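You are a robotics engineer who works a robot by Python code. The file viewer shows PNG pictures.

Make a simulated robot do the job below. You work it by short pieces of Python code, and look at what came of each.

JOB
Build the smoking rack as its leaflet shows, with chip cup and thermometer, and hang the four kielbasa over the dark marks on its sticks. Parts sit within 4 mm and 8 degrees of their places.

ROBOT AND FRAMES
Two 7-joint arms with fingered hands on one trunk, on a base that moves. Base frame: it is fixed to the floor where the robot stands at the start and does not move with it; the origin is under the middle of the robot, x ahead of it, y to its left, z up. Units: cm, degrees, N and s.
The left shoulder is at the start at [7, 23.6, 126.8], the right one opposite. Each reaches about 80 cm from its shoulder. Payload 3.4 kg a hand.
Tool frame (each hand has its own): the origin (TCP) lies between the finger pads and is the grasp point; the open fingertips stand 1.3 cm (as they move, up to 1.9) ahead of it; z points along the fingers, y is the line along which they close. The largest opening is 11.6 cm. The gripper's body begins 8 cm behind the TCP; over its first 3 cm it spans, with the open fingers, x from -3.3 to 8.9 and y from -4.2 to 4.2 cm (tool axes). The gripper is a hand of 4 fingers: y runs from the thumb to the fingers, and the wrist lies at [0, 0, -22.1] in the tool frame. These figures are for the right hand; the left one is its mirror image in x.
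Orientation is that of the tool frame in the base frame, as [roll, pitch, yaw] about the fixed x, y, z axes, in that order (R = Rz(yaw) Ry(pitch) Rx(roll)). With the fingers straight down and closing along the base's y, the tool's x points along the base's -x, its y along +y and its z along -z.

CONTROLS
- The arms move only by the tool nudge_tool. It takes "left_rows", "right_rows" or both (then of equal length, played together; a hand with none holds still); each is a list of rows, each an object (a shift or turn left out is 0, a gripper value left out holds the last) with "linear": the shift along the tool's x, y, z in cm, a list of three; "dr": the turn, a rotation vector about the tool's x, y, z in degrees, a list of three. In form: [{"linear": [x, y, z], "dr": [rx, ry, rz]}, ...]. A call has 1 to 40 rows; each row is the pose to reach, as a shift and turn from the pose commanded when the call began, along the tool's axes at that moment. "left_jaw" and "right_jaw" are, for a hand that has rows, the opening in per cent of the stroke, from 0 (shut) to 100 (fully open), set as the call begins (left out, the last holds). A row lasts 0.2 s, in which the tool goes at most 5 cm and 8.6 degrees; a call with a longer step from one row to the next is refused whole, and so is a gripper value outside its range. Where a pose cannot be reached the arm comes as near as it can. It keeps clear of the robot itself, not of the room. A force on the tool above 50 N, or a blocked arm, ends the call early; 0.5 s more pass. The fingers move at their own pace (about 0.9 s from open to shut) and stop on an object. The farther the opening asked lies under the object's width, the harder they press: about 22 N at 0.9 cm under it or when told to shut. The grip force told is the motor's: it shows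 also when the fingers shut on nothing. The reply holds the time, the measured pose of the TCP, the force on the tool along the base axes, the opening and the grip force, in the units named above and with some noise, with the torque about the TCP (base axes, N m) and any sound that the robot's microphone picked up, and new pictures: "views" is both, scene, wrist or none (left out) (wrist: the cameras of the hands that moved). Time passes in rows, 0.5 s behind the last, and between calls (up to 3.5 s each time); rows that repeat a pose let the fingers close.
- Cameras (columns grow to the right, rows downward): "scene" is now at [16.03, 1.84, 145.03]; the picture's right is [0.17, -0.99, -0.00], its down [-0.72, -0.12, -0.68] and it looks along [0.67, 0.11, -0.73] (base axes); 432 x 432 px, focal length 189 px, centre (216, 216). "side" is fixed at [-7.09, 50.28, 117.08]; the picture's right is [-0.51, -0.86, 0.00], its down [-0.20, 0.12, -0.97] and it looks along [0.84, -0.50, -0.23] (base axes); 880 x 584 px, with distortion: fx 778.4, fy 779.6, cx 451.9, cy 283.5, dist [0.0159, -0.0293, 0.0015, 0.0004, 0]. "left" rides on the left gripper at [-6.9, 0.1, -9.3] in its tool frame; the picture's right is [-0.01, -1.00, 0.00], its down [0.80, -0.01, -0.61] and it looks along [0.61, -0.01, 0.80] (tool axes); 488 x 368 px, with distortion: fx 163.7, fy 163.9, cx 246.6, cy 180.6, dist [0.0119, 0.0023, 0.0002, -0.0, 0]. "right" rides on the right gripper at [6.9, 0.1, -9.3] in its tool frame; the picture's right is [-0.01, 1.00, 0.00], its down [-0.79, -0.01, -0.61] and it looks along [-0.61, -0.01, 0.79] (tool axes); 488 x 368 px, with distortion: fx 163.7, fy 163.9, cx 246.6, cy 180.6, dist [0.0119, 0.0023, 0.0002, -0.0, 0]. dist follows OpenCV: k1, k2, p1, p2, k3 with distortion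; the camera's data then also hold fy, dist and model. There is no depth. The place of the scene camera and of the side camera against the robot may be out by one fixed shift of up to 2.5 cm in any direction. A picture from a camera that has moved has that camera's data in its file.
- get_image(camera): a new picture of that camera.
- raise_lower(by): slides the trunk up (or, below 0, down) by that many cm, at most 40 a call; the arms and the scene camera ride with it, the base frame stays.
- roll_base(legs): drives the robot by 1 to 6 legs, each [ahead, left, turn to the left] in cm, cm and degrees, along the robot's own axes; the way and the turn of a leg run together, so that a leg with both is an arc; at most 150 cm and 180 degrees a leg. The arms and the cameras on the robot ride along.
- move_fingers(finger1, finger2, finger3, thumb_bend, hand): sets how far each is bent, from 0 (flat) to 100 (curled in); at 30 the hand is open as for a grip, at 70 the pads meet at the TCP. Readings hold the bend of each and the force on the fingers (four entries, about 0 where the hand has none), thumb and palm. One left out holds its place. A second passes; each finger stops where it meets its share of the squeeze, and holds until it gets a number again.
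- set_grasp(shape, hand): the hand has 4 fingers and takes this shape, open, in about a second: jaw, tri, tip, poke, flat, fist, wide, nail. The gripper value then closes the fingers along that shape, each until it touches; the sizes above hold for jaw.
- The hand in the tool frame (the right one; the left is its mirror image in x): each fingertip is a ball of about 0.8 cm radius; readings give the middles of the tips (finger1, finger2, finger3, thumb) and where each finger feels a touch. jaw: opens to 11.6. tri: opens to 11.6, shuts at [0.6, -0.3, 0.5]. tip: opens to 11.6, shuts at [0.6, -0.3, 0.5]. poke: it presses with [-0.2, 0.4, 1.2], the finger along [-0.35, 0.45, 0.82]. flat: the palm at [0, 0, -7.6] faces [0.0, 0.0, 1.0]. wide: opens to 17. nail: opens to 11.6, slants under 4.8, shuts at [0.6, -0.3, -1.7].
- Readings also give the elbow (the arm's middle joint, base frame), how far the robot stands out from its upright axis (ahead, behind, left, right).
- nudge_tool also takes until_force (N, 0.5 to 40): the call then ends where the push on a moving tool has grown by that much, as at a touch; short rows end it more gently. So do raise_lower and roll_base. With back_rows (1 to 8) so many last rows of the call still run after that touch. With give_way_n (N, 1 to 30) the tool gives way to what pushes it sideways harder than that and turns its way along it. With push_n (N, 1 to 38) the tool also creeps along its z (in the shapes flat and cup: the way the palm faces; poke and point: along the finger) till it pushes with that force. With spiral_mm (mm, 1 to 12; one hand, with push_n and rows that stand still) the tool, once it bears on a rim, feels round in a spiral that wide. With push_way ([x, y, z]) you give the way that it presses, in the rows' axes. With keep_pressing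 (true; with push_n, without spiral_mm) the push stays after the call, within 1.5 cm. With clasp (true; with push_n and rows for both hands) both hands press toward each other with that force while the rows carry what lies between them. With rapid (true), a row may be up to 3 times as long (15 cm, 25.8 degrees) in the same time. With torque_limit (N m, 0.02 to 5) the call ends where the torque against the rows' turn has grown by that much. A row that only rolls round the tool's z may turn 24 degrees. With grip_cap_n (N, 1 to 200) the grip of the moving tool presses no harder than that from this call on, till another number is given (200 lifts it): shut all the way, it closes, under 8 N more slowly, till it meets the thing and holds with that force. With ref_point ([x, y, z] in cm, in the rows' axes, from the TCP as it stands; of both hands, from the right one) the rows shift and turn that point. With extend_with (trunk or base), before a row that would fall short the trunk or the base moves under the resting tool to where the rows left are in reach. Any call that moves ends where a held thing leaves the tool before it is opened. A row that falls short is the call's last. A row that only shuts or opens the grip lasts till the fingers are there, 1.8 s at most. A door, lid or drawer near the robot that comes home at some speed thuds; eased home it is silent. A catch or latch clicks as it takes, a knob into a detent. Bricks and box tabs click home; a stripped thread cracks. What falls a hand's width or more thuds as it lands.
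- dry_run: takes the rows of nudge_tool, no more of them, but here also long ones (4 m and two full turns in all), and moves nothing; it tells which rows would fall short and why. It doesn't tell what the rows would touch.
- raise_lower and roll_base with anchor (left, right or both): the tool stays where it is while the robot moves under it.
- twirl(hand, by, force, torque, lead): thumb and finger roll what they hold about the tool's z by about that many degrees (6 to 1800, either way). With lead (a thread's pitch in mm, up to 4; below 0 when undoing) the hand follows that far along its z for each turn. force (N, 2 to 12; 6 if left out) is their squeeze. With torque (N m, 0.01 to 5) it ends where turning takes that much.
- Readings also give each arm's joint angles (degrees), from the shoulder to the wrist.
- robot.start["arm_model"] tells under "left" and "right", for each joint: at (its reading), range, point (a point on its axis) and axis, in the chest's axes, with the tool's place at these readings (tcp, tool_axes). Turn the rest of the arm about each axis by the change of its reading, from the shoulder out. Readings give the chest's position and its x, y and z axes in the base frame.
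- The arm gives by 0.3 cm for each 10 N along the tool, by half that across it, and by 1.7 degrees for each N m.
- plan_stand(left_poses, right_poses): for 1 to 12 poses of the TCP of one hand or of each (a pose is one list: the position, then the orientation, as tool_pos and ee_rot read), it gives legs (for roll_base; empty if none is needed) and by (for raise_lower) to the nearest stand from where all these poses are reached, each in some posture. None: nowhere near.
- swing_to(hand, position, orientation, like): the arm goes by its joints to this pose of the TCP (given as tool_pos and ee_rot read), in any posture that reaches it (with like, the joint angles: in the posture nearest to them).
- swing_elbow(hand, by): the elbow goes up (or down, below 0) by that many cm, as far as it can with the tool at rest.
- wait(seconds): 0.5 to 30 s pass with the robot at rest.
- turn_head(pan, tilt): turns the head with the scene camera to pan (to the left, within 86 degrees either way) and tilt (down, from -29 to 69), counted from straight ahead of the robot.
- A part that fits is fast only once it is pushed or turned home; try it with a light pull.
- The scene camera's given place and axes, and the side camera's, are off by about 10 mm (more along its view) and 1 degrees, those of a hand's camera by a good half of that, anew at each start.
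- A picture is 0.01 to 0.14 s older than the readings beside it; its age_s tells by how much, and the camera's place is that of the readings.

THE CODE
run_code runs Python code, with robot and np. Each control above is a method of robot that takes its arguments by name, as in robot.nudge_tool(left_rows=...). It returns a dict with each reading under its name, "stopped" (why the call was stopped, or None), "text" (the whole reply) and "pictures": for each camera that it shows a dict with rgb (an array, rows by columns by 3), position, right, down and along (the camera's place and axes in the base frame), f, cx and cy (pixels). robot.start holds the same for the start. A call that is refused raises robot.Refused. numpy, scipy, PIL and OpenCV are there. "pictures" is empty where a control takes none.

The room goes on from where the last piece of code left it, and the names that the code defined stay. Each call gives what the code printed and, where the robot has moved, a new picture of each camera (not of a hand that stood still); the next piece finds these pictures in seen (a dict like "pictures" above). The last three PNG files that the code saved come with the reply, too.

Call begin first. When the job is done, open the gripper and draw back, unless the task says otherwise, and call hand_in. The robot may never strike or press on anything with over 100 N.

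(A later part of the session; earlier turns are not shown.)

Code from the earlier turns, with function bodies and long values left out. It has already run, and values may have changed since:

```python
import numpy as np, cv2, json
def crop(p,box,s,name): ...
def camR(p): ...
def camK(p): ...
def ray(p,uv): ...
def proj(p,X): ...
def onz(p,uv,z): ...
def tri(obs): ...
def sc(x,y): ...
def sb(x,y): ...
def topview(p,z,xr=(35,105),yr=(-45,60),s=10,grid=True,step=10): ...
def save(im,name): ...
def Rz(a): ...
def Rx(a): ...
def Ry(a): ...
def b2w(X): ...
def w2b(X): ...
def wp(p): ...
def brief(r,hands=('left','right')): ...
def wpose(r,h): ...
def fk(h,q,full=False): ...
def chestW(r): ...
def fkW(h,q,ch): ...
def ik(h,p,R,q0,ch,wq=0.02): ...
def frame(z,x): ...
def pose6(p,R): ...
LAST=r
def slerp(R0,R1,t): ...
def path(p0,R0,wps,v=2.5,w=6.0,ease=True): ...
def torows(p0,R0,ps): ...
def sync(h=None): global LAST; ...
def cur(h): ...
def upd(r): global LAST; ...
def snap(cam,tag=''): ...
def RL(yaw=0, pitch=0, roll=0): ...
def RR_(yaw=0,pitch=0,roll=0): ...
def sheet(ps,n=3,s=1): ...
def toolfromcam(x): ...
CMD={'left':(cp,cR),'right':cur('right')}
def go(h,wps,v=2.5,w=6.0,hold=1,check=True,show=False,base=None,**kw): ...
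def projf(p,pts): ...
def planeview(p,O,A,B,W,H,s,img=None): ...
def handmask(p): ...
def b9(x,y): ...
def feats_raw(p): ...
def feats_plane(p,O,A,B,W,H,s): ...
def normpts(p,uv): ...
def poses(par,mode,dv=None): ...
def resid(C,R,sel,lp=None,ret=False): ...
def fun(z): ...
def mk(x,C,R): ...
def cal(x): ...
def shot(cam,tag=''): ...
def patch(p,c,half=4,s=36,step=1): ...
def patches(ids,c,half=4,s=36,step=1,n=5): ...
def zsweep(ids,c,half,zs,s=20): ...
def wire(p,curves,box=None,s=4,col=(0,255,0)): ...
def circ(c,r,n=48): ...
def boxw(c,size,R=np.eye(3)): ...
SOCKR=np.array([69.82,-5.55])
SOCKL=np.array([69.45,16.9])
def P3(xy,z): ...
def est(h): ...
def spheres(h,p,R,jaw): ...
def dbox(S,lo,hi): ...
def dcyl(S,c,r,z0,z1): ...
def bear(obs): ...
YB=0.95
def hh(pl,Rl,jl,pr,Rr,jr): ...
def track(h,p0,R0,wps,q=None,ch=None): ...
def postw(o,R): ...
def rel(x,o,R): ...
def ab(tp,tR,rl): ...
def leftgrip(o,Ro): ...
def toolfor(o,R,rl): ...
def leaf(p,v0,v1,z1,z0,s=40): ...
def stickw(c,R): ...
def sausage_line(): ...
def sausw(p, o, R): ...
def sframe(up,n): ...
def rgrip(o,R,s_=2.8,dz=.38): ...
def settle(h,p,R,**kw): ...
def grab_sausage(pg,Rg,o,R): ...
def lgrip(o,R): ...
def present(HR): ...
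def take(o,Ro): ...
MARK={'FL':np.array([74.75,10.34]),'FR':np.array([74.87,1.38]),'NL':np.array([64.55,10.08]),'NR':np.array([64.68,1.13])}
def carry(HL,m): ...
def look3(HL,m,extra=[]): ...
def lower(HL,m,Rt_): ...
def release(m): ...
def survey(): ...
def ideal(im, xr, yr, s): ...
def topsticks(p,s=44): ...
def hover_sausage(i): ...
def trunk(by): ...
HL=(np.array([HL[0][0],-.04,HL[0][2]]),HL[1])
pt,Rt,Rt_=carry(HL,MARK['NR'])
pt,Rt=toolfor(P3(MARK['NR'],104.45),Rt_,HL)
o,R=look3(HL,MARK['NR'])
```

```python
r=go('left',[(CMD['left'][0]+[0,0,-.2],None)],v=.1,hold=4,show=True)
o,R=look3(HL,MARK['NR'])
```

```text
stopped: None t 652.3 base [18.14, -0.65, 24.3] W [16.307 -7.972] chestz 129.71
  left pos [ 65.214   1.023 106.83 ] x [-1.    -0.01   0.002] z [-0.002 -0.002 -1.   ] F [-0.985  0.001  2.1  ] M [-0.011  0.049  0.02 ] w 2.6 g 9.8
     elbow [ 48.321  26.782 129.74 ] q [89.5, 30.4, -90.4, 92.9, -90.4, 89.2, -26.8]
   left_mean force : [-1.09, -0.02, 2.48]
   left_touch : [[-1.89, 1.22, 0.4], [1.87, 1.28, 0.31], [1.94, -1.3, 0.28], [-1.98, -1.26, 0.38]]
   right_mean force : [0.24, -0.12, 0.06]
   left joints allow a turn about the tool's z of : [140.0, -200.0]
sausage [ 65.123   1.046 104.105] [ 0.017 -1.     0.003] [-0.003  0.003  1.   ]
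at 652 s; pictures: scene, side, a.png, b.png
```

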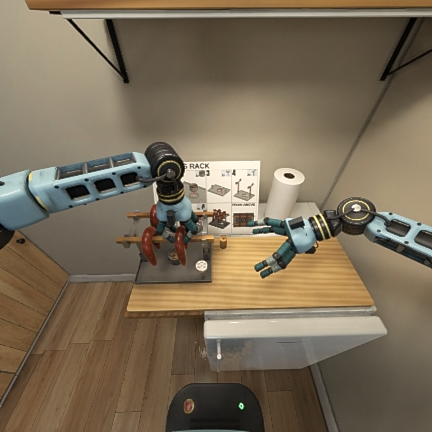

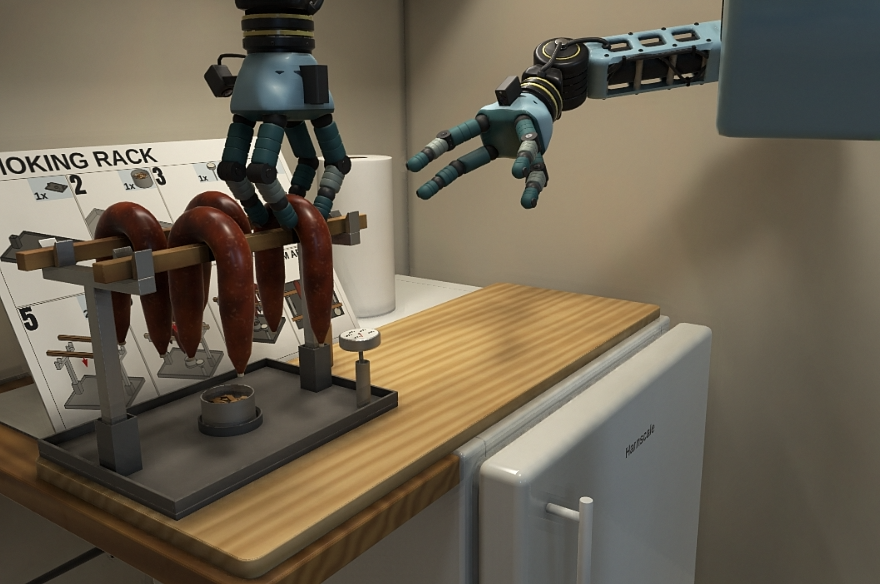

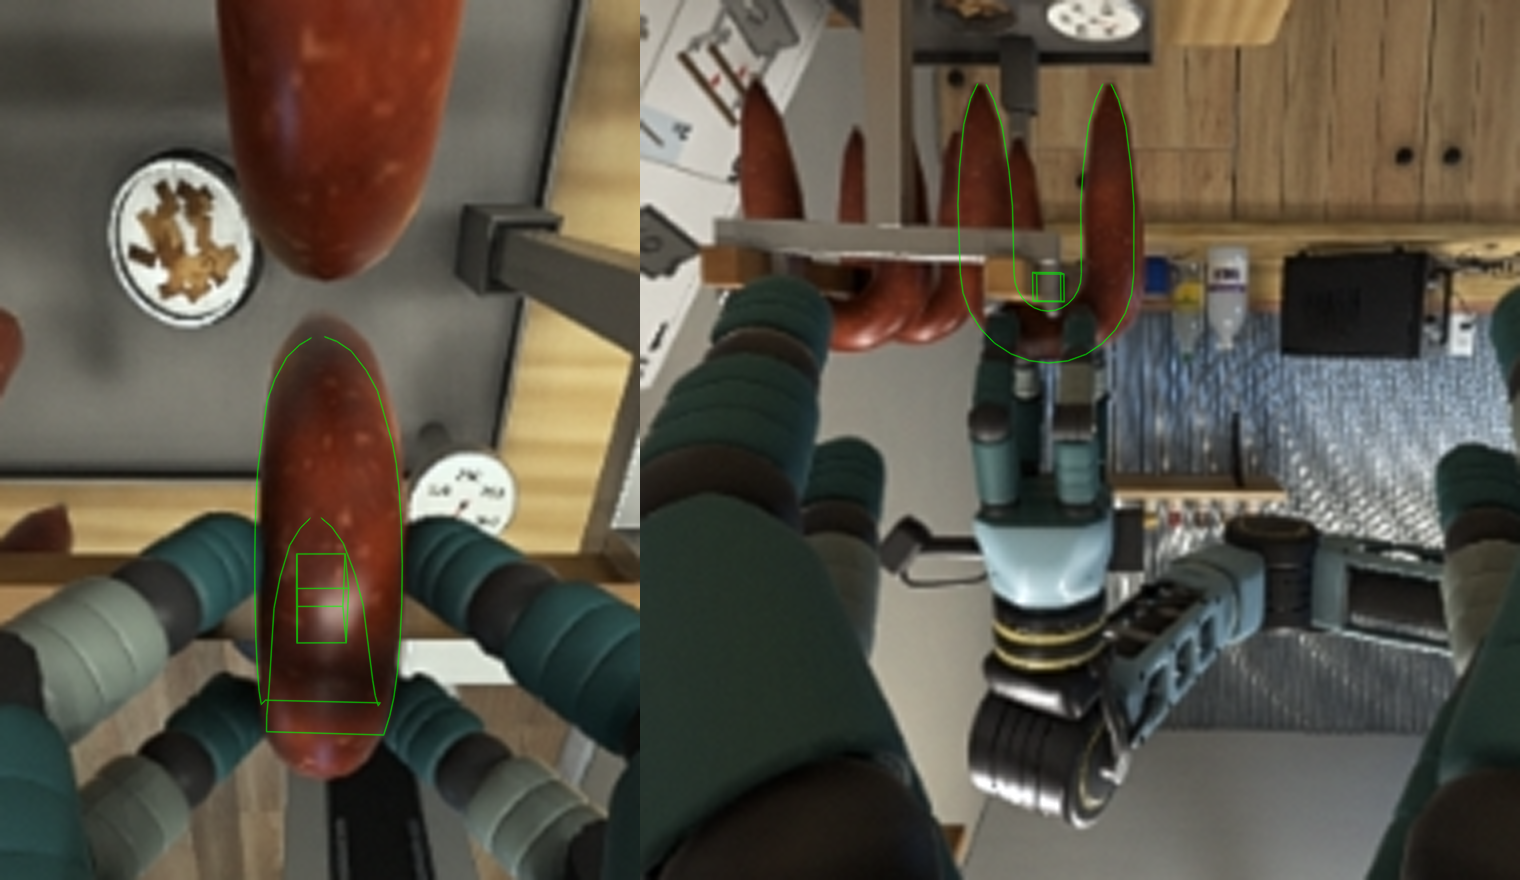

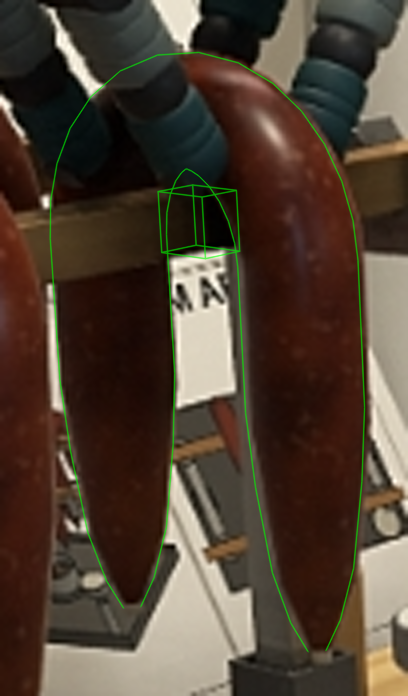

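```python
release(MARK['NR'])
y=survey(); save(topsticks(y),'c.png')
```

```text
at 662 s; pictures: scene, left, side, a.png, b.png, c.png
```

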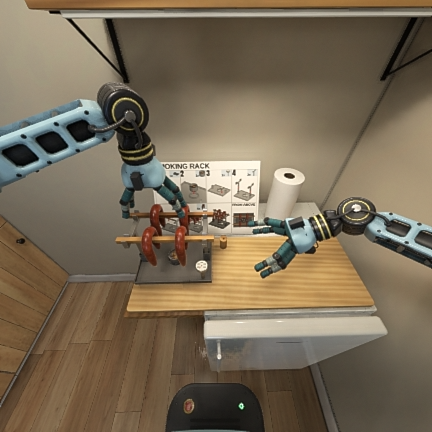

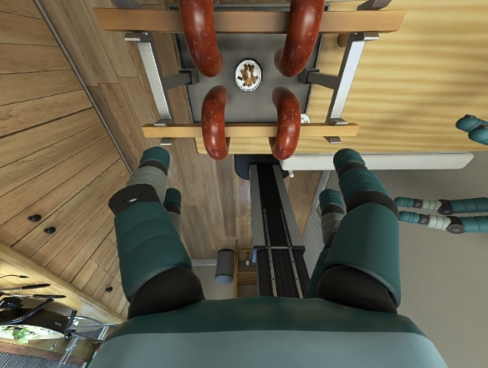

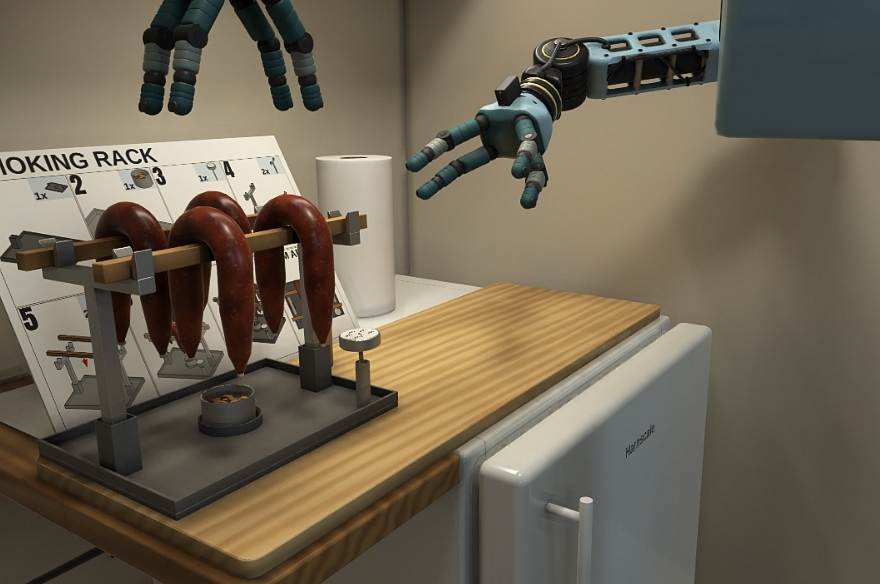

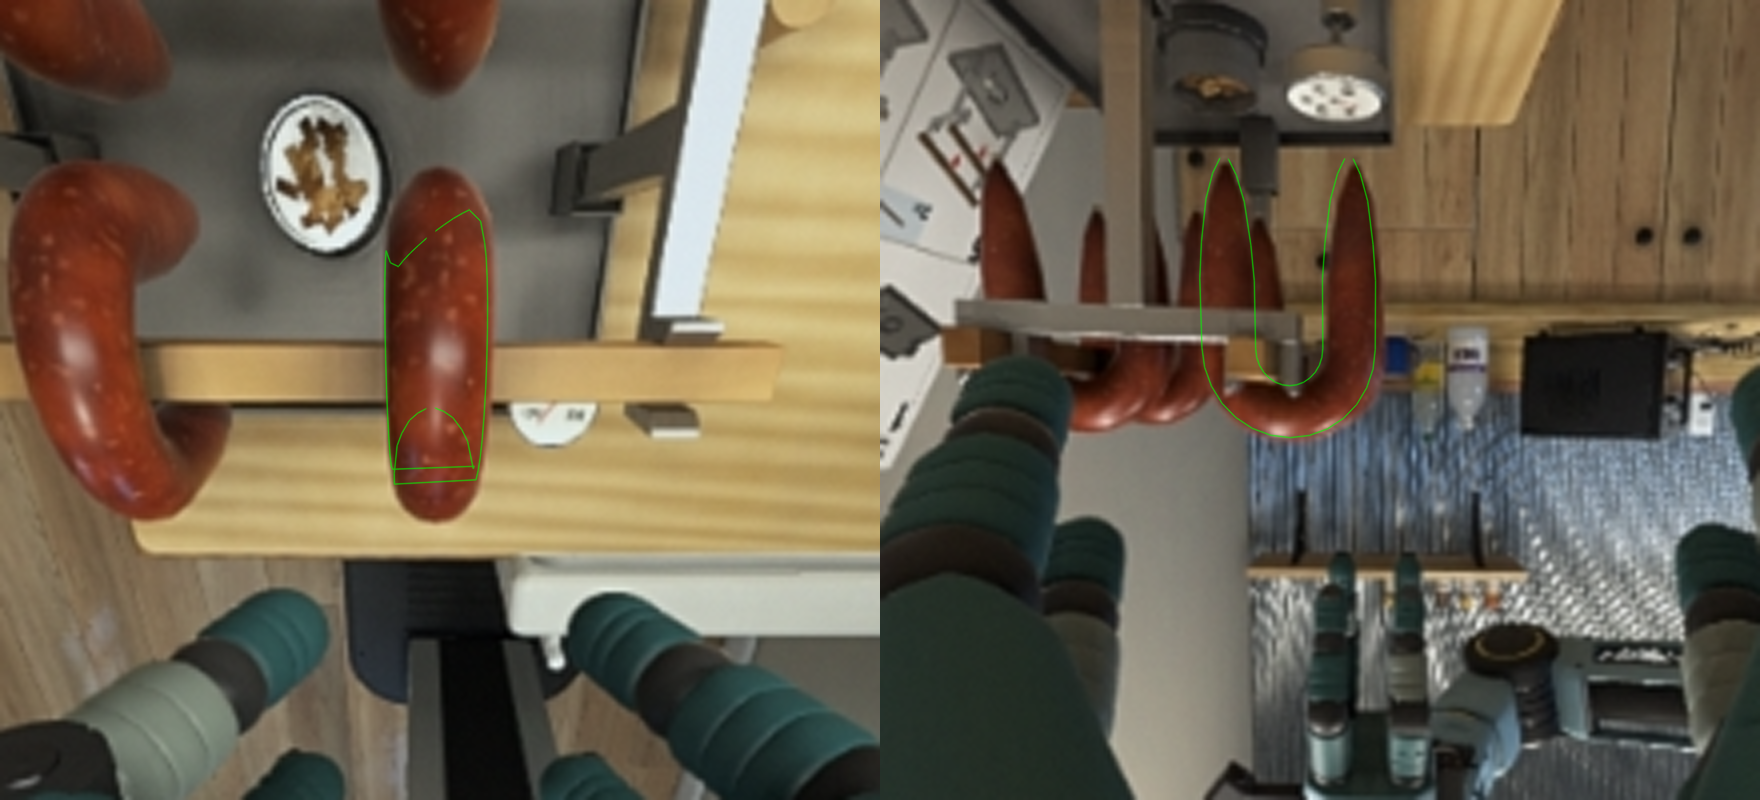

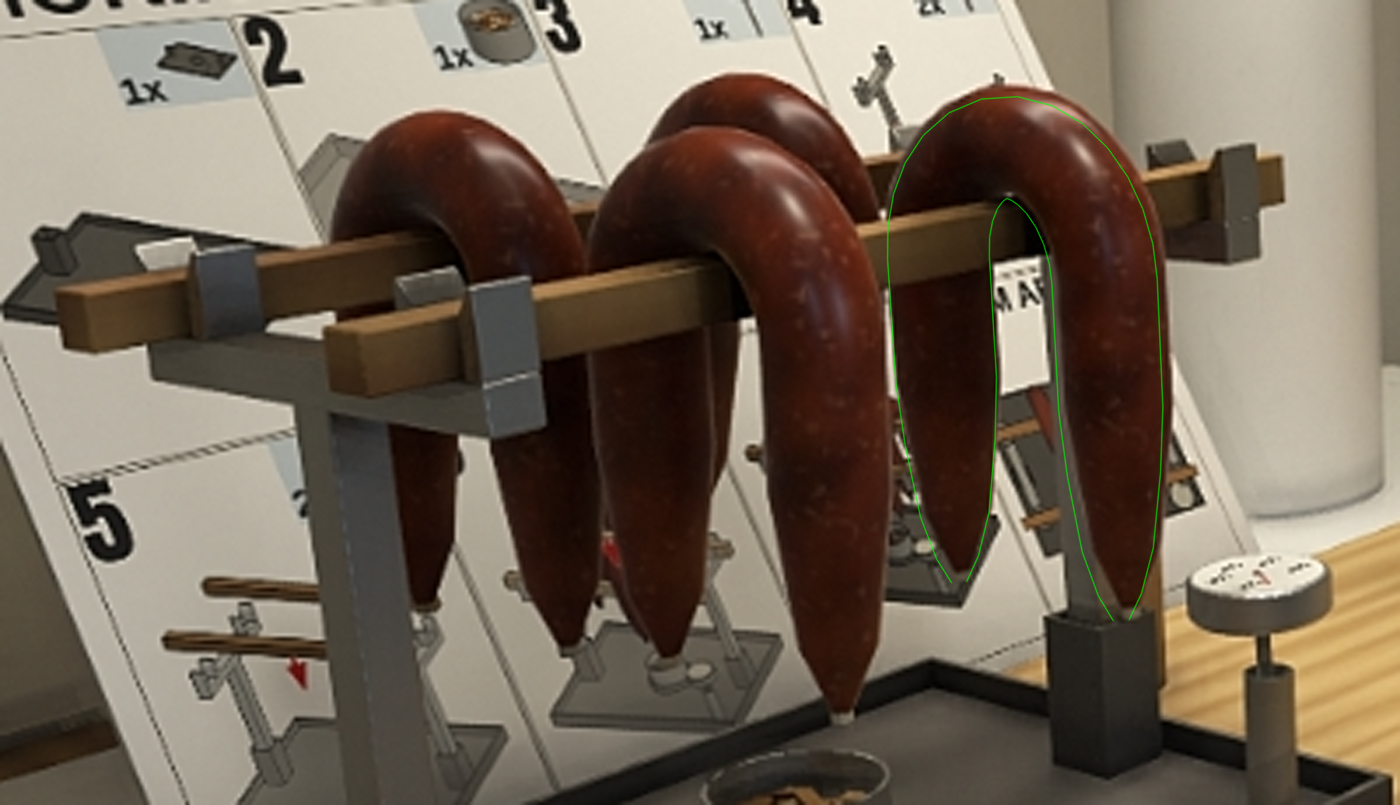

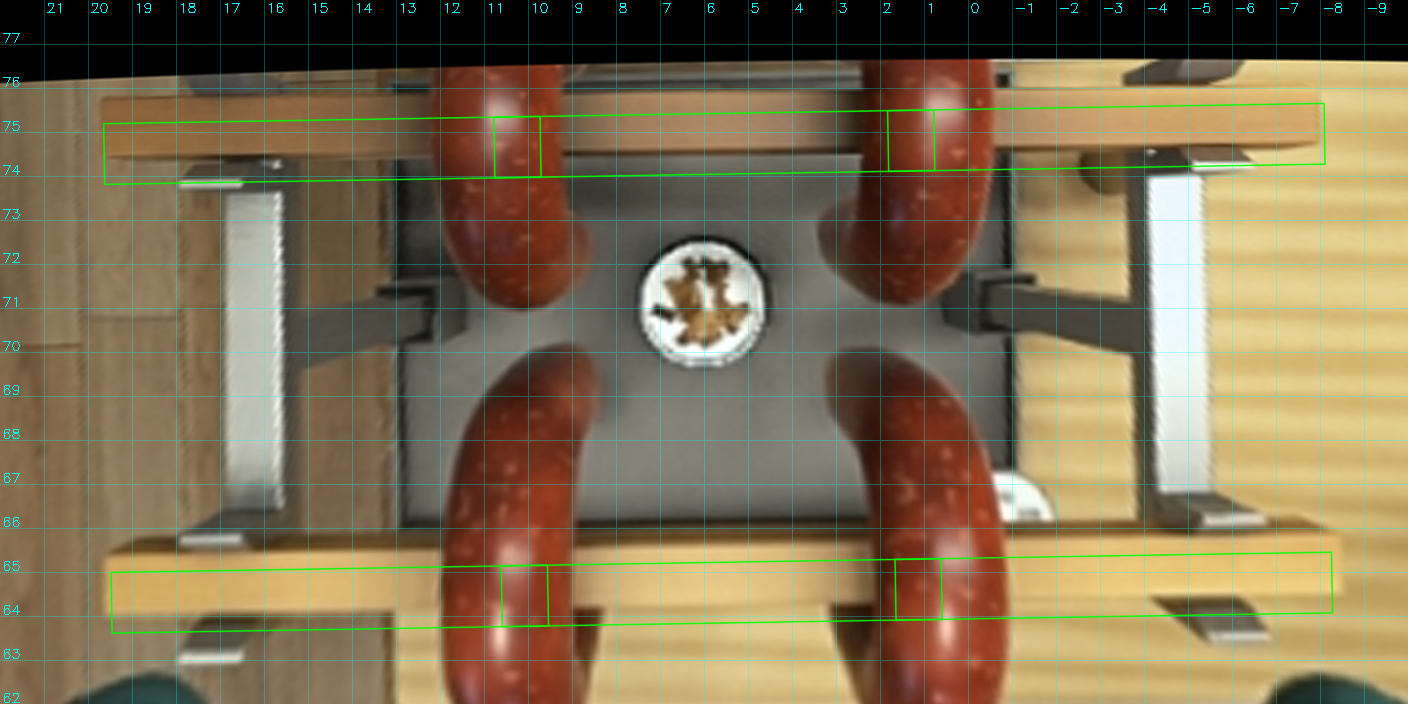

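```python
s0=shot('side'); x0=shot('right')
print(SOCKL,SOCKR)
def idealposts(): return postw(P3(SOCKL,102.85),Rz(YB))+postw(P3(SOCKR,102.85),Rz(YB))
go('left',[((69.6,16.9,112),RL(-180+YB))],jaw=0,hold=4,grip_cap_n=8,show=True)
y=shot('left'); s=shot('side')
save(np.hstack([wire(s,idealposts(),box=(0,220,200,490),s=4),wire(s,idealposts(),box=(230,170,430,440),s=4)]),'a.png')
save(wire(y,idealposts(),box=(140,0,400,220),s=5),'b.png')
save(wire(x0,idealposts(),box=(110,20,270,180),s=6),'c.png')
```

```text
[69.45 16.9 ] [69.82 -5.55]
stopped: None t 664.5 base [18.14, -0.65, 24.3] W [16.307 -7.972] chestz 129.75
  left pos [ 69.564  16.842 112.35 ] x [-1.    -0.019  0.   ] z [-0.     0.002 -1.   ] F [-0.243  0.437  0.7  ] M [-0.022 -0.001  0.01 ] w 5.04 g 0.0
     elbow [ 43.972  33.611 130.87 ] q [92.7, 47.7, -85.4, 86.7, -88.8, 96.5, -49.7]
   left_mean force : [-0.2, 0.49, -0.03]
   right_mean force : [-0.13, -0.04, -0.5]
   left joints allow a turn about the tool's z of : [120.0, -220.0]
at 665 s; pictures: scene, left, side, a.png, b.png, c.png
```

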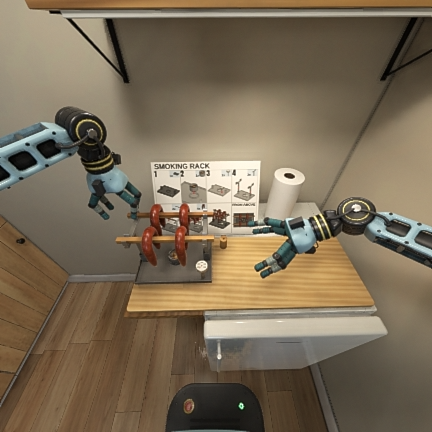

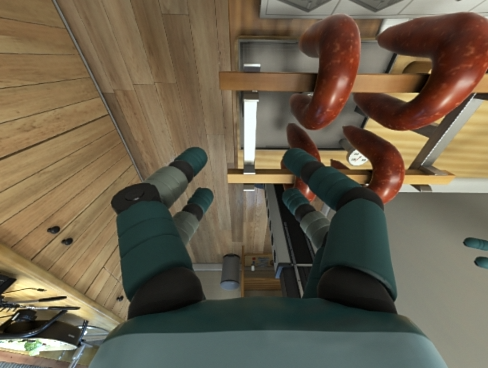

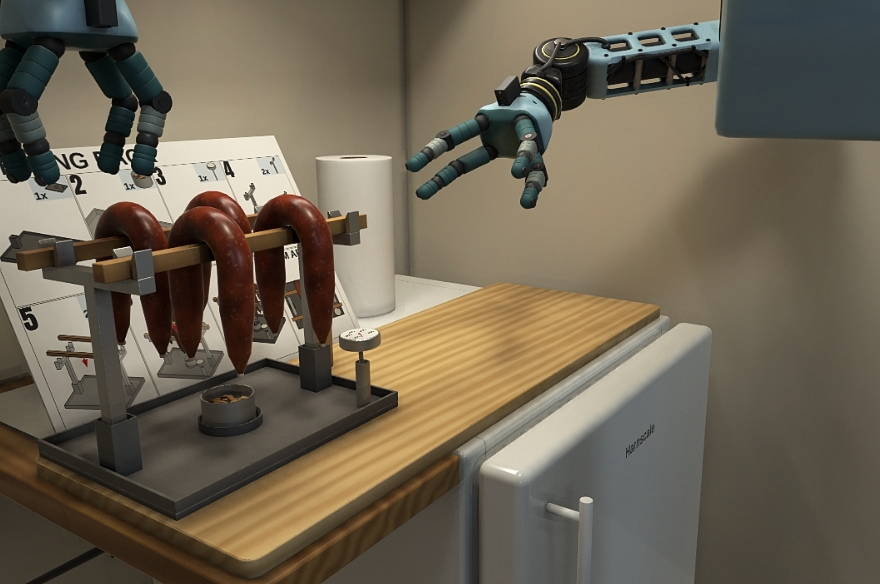

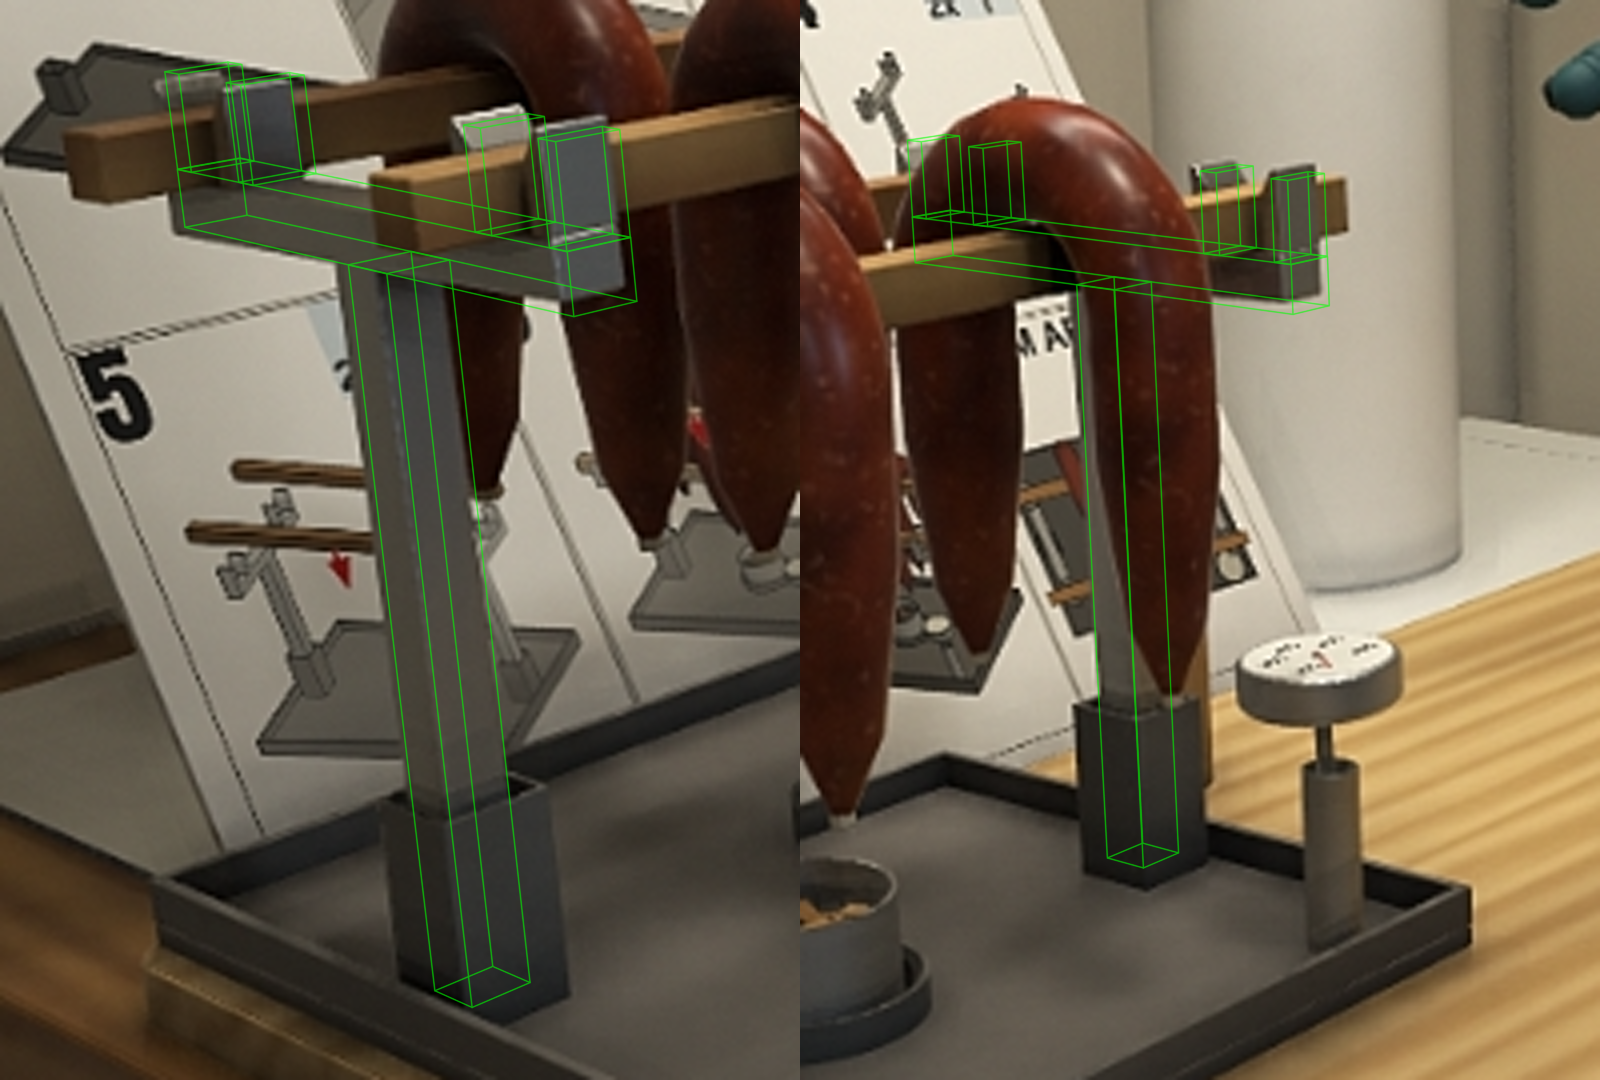

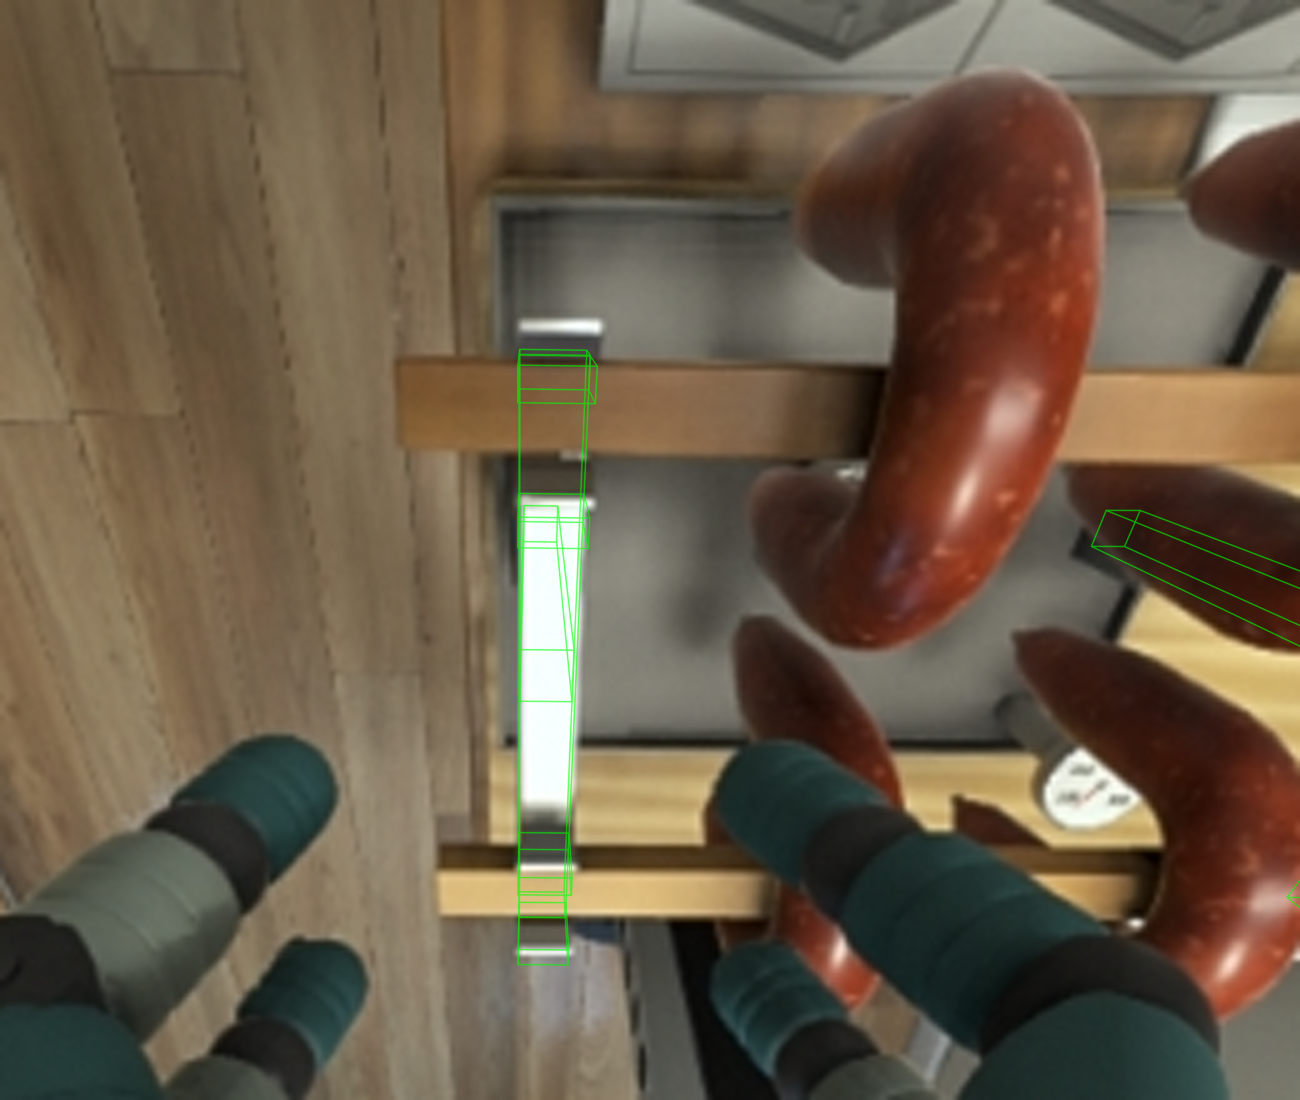

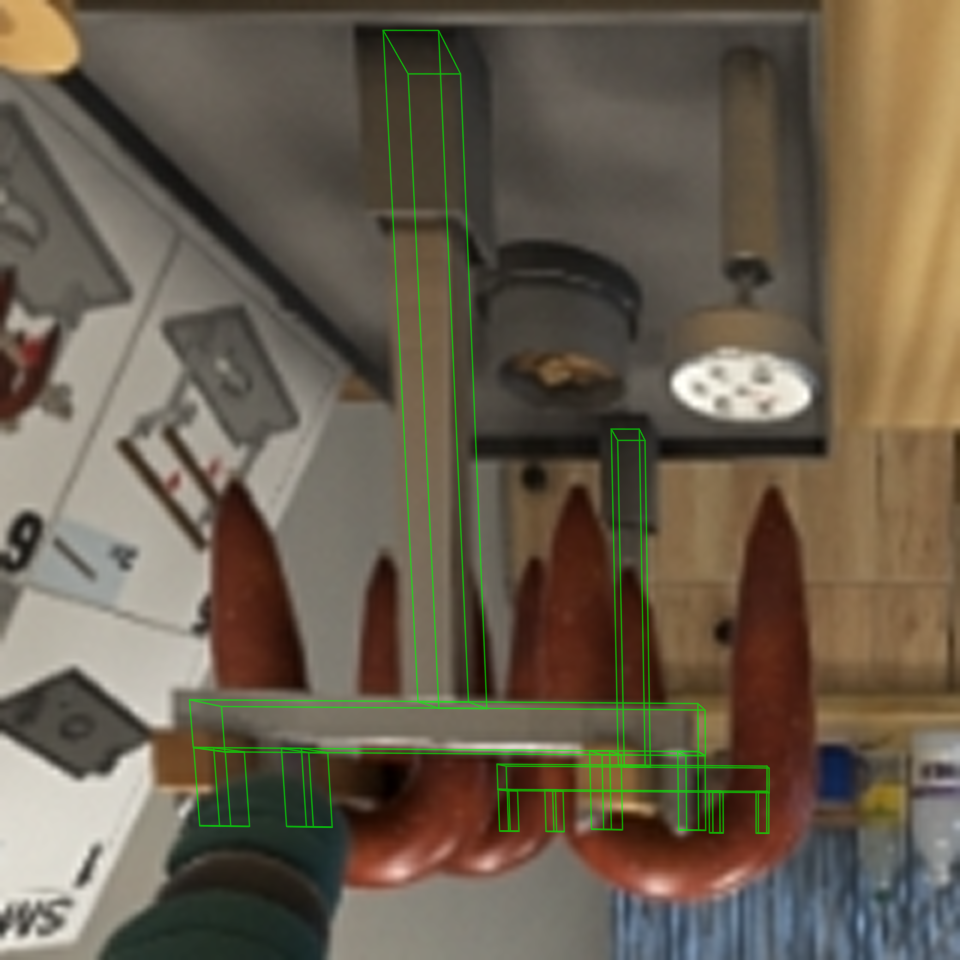

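```python
import cv2
def trk(a,b,box):
    x0_,y0_,x1_,y1_=box
    A=cv2.cvtColor(np.asarray(a['rgb']).astype(np.uint8),cv2.COLOR_RGB2GRAY).astype(np.float32)
    B=cv2.cvtColor(np.asarray(b['rgb']).astype(np.uint8),cv2.COLOR_RGB2GRAY).astype(np.float32)
    m=10;S=6
    T=cv2.resize(A[y0_:y1_,x0_:x1_],None,fx=S,fy=S,interpolation=cv2.INTER_CUBIC)
    I=cv2.resize(B[y0_-m:y1_+m,x0_-m:x1_+m],None,fx=S,fy=S,interpolation=cv2.INTER_CUBIC)
    r=cv2.matchTemplate(I,T,cv2.TM_CCOEFF_NORMED); _,mx,_,l=cv2.minMaxLoc(r)
    return np.round([l[0]/S-m,l[1]/S-m,mx],2)
BL=(130,248,158,296); BR=(343,208,370,247)
def showposts():
    s=shot('side')
    print('L',trk(s0,s,BL),'R',trk(s0,s,BR))
    save(np.hstack([wire(s,idealposts(),box=(0,220,200,490),s=4),wire(s,idealposts(),box=(230,170,430,440),s=4)]),'a.png')
    return s
upd(robot.wait(seconds=1.5)); brief(LAST if isinstance(LAST,dict) and 'text' in LAST else robot.wait(seconds=.5),('left',))
go('left',[((69.6,16.9,109),None)],v=1,hold=3,show=True)
s=showposts()
```

```text
stopped: None t 667.5 base [18.14, -0.65, 24.3] W [16.307 -7.972] chestz 129.61
  left pos [ 69.564  16.842 112.35 ] x [-1.    -0.019  0.   ] z [-0.     0.002 -1.   ] F [-0.467  0.427  0.1  ] M [0.008 0.018 0.   ] w 0.0 g 7.8
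     elbow [ 43.972  33.611 130.87 ] q [92.7, 47.7, -85.4, 86.7, -88.8, 96.5, -49.7]
   left_mean force : [-0.2, 0.01, 0.11]
   right_mean force : [0.03, 0.05, 0.0]
stopped: None t 668.8 base [18.14, -0.65, 24.3] W [16.307 -7.972] chestz 129.62
  left pos [ 69.449  16.926 109.24 ] x [-1.    -0.019  0.   ] z [-0.     0.002 -1.   ] F [0.  0.  0.3] M [-0.018  0.008  0.01 ] w 0.0 g 7.9
     elbow [ 43.879  33.893 130.08 ] q [89.6, 48.0, -86.5, 87.1, -90.6, 93.1, -49.8]
   left_mean force : [0.41, 0.35, -0.4]
   right_mean force : [-0.42, -0.18, 0.18]
   left joints allow a turn about the tool's z of : [120.0, -220.0]
L [0.   0.   0.99] R [0. 0. 1.]
at 669 s; pictures: scene, left, side, a.png
```

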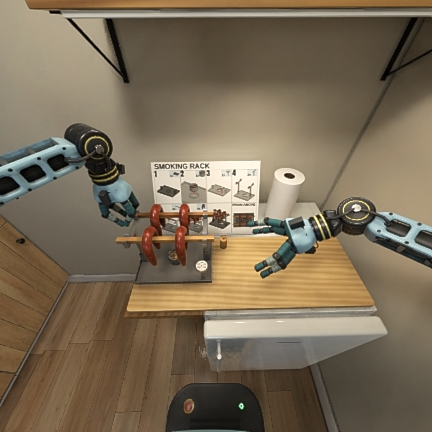

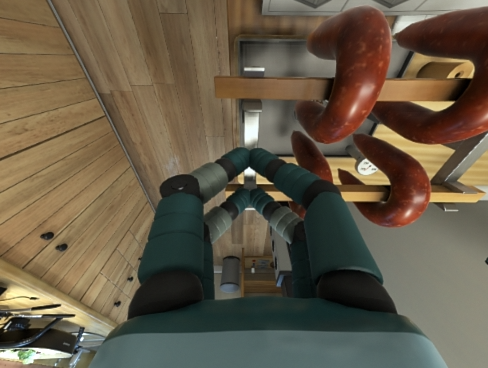

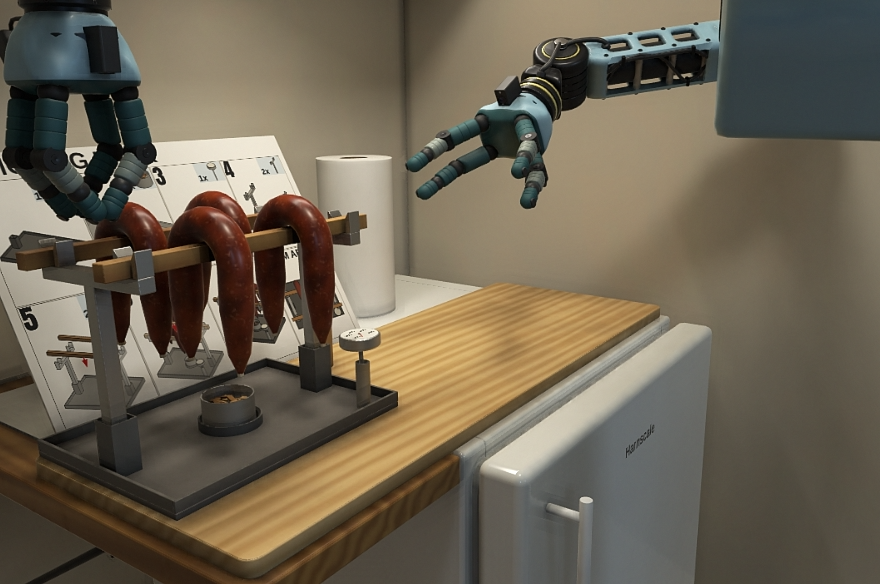

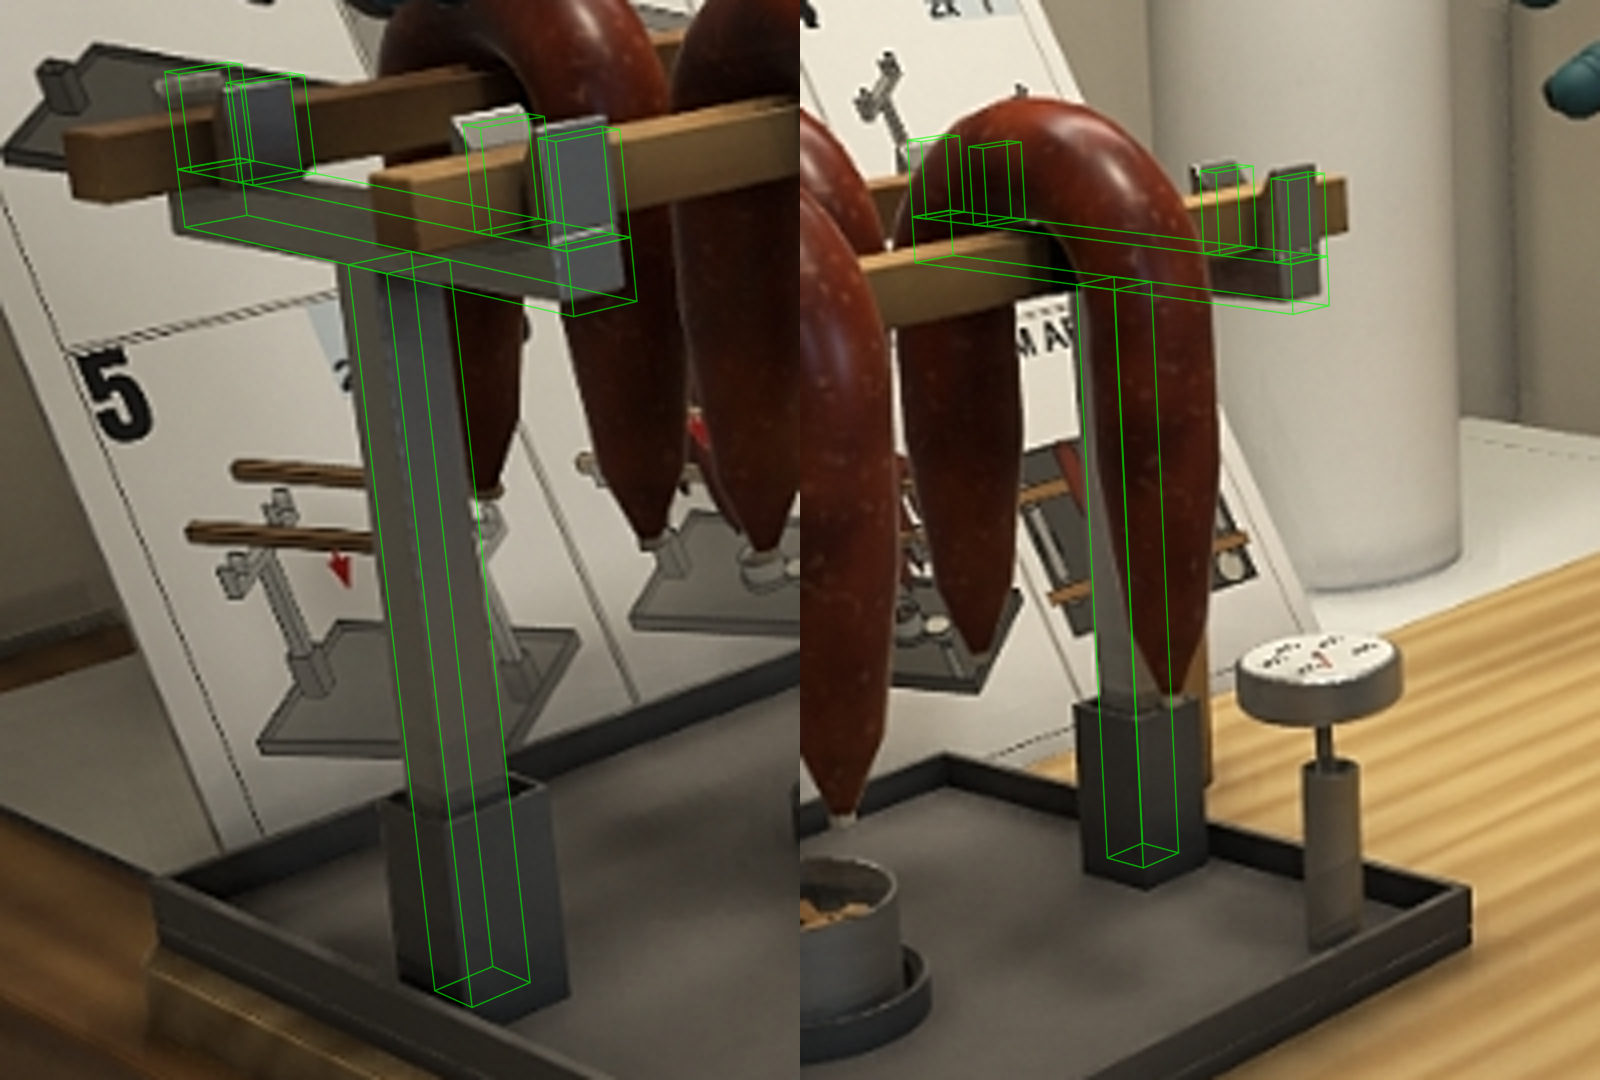

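```python
r=go('left',[((69.5,16.9,106.4),None)],v=.5,hold=2,until_force=2.5); assert not r['stopped']
x=settle('left',np.array([69.3,16.9,106.4]),RL(-180+YB))
s=shot('side'); print(trk(s0,s,BL),trk(s0,s,BR))
for k in range(5):
    r=go('left',[(CMD['left'][0]+[-.15,0,0],None)],v=.08,hold=3)
    s=shot('side'); a=trk(s0,s,BL); print(np.round(CMD['left'][0],2),np.round(cur('left')[0],2),r.get('left_mean force'),a,trk(s0,s,BR))
    if a[0]>1.0: break
s=showposts()
```

```text
settled err [ 0.054  0.033 -0.134] [ 0.292 -0.079  0.333]
[0.   0.   0.98] [0. 0. 1.]
[ 69.1   16.87 106.53] [ 69.19  16.98 106.55] [-0.21, -0.23, -0.2] [0.   0.   0.98] [0. 0. 1.]
[ 68.95  16.87 106.53] [ 69.02  16.93 106.56] [-0.16, -0.37, 0.03] [0.   0.   0.98] [0. 0. 1.]
[ 68.8   16.87 106.53] [ 68.76  16.9  106.54] [0.03, -0.36, 0.01] [0.   0.   0.98] [0. 0. 1.]
[ 68.65  16.87 106.53] [ 68.64  16.93 106.42] [0.15, 0.08, -0.13] [4.83 3.33 0.89] [4.   2.5  0.99]
L [4.83 3.33 0.89] R [4.   2.5  0.99]
at 677 s; pictures: scene, left, side, a.png
```

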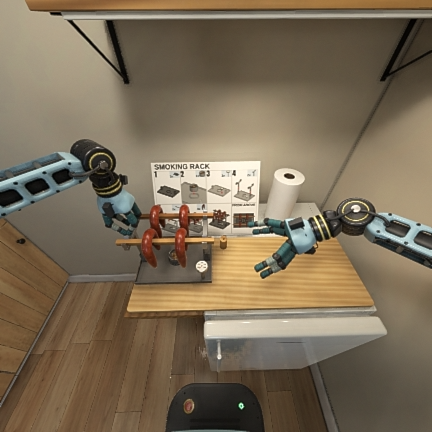

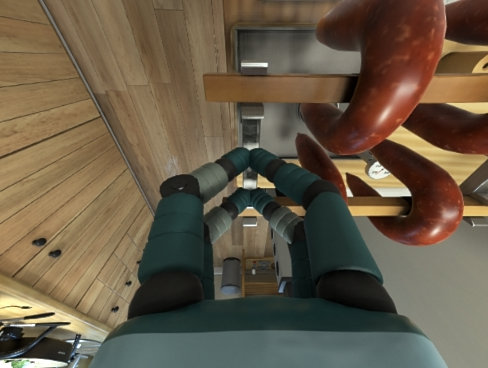

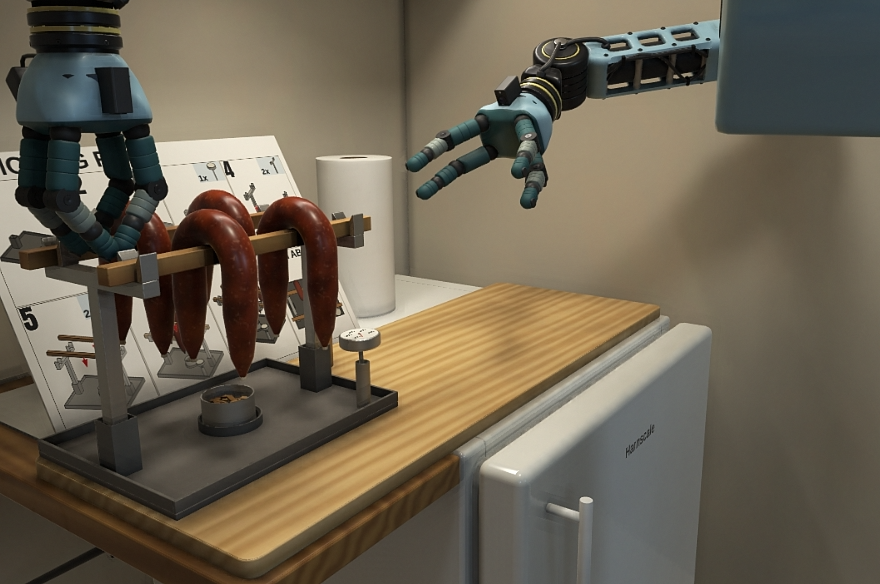

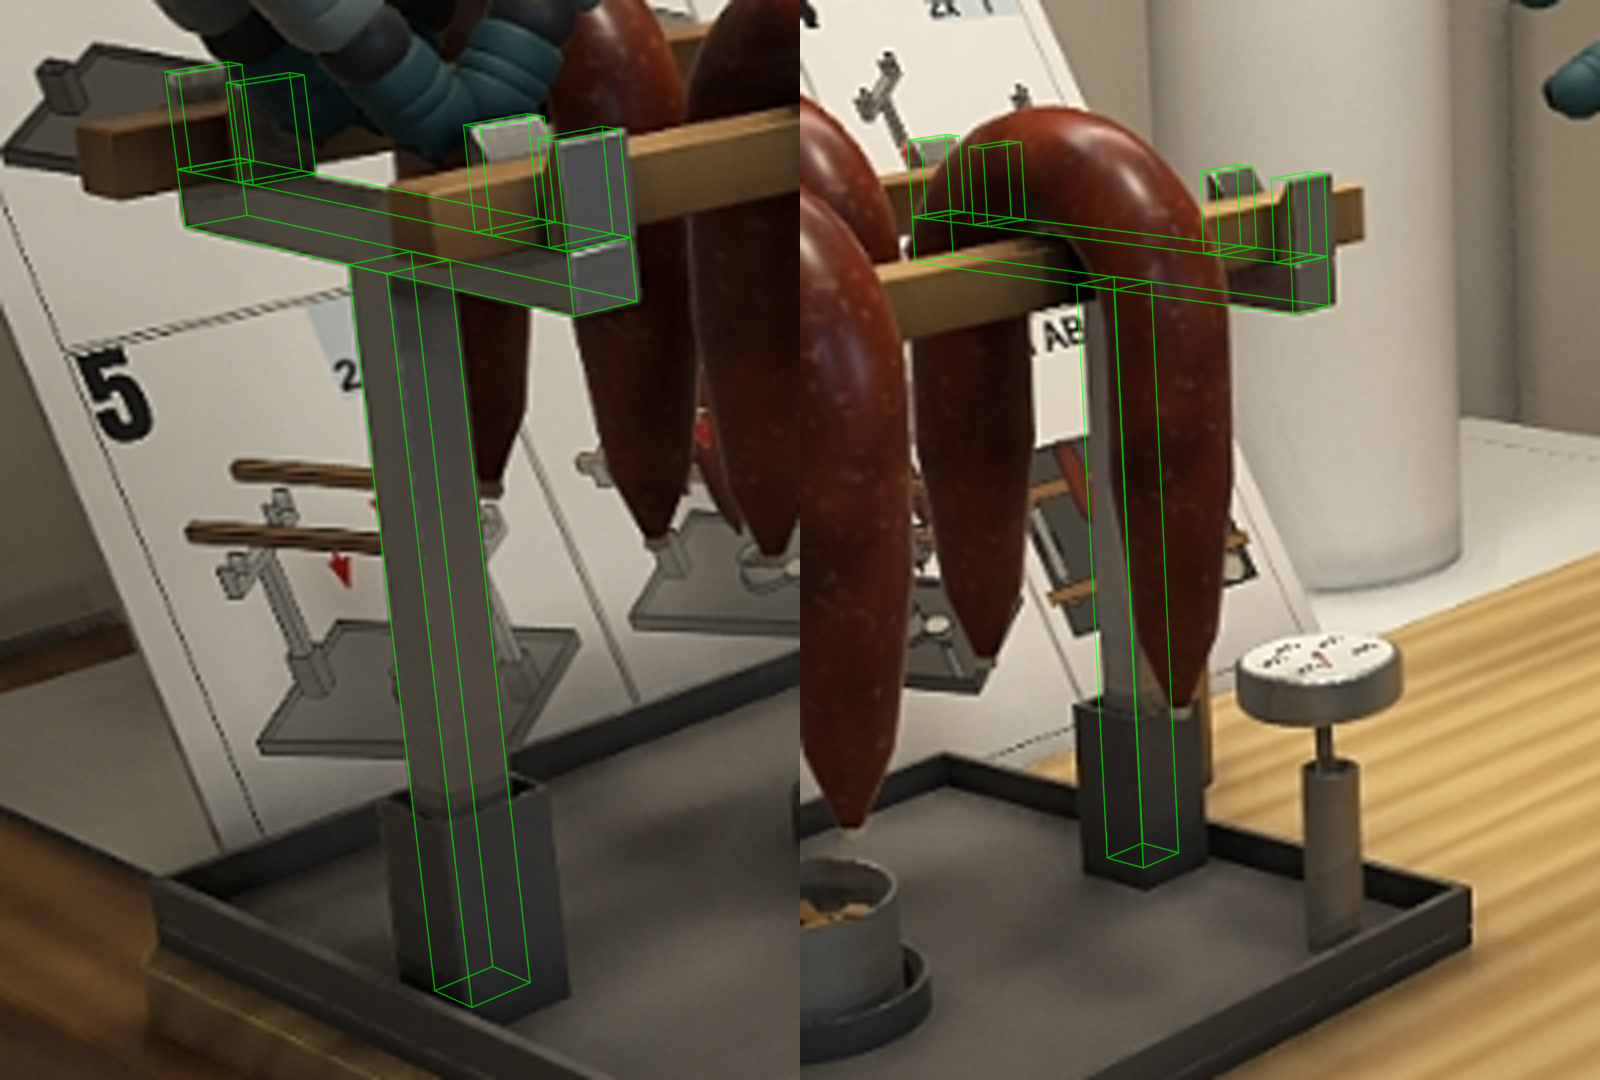

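```python
go('left',[(CMD['left'][0]+[.8,0,0],None)],v=.3,hold=1)
go('left',[(CMD['left'][0]+[0,0,10],None)],v=1.2,hold=1)
y=survey(); save(topsticks(y),'c.png')
upd(robot.wait(seconds=3))
s=showposts(); x=shot('right')
save(wire(x,idealposts(),box=(110,20,270,180),s=6),'b.png')
```

```text
L [4.67 3.33 0.91] R [4.   2.5  0.99]
at 686 s; pictures: scene, left, side, c.png, a.png, b.png
```

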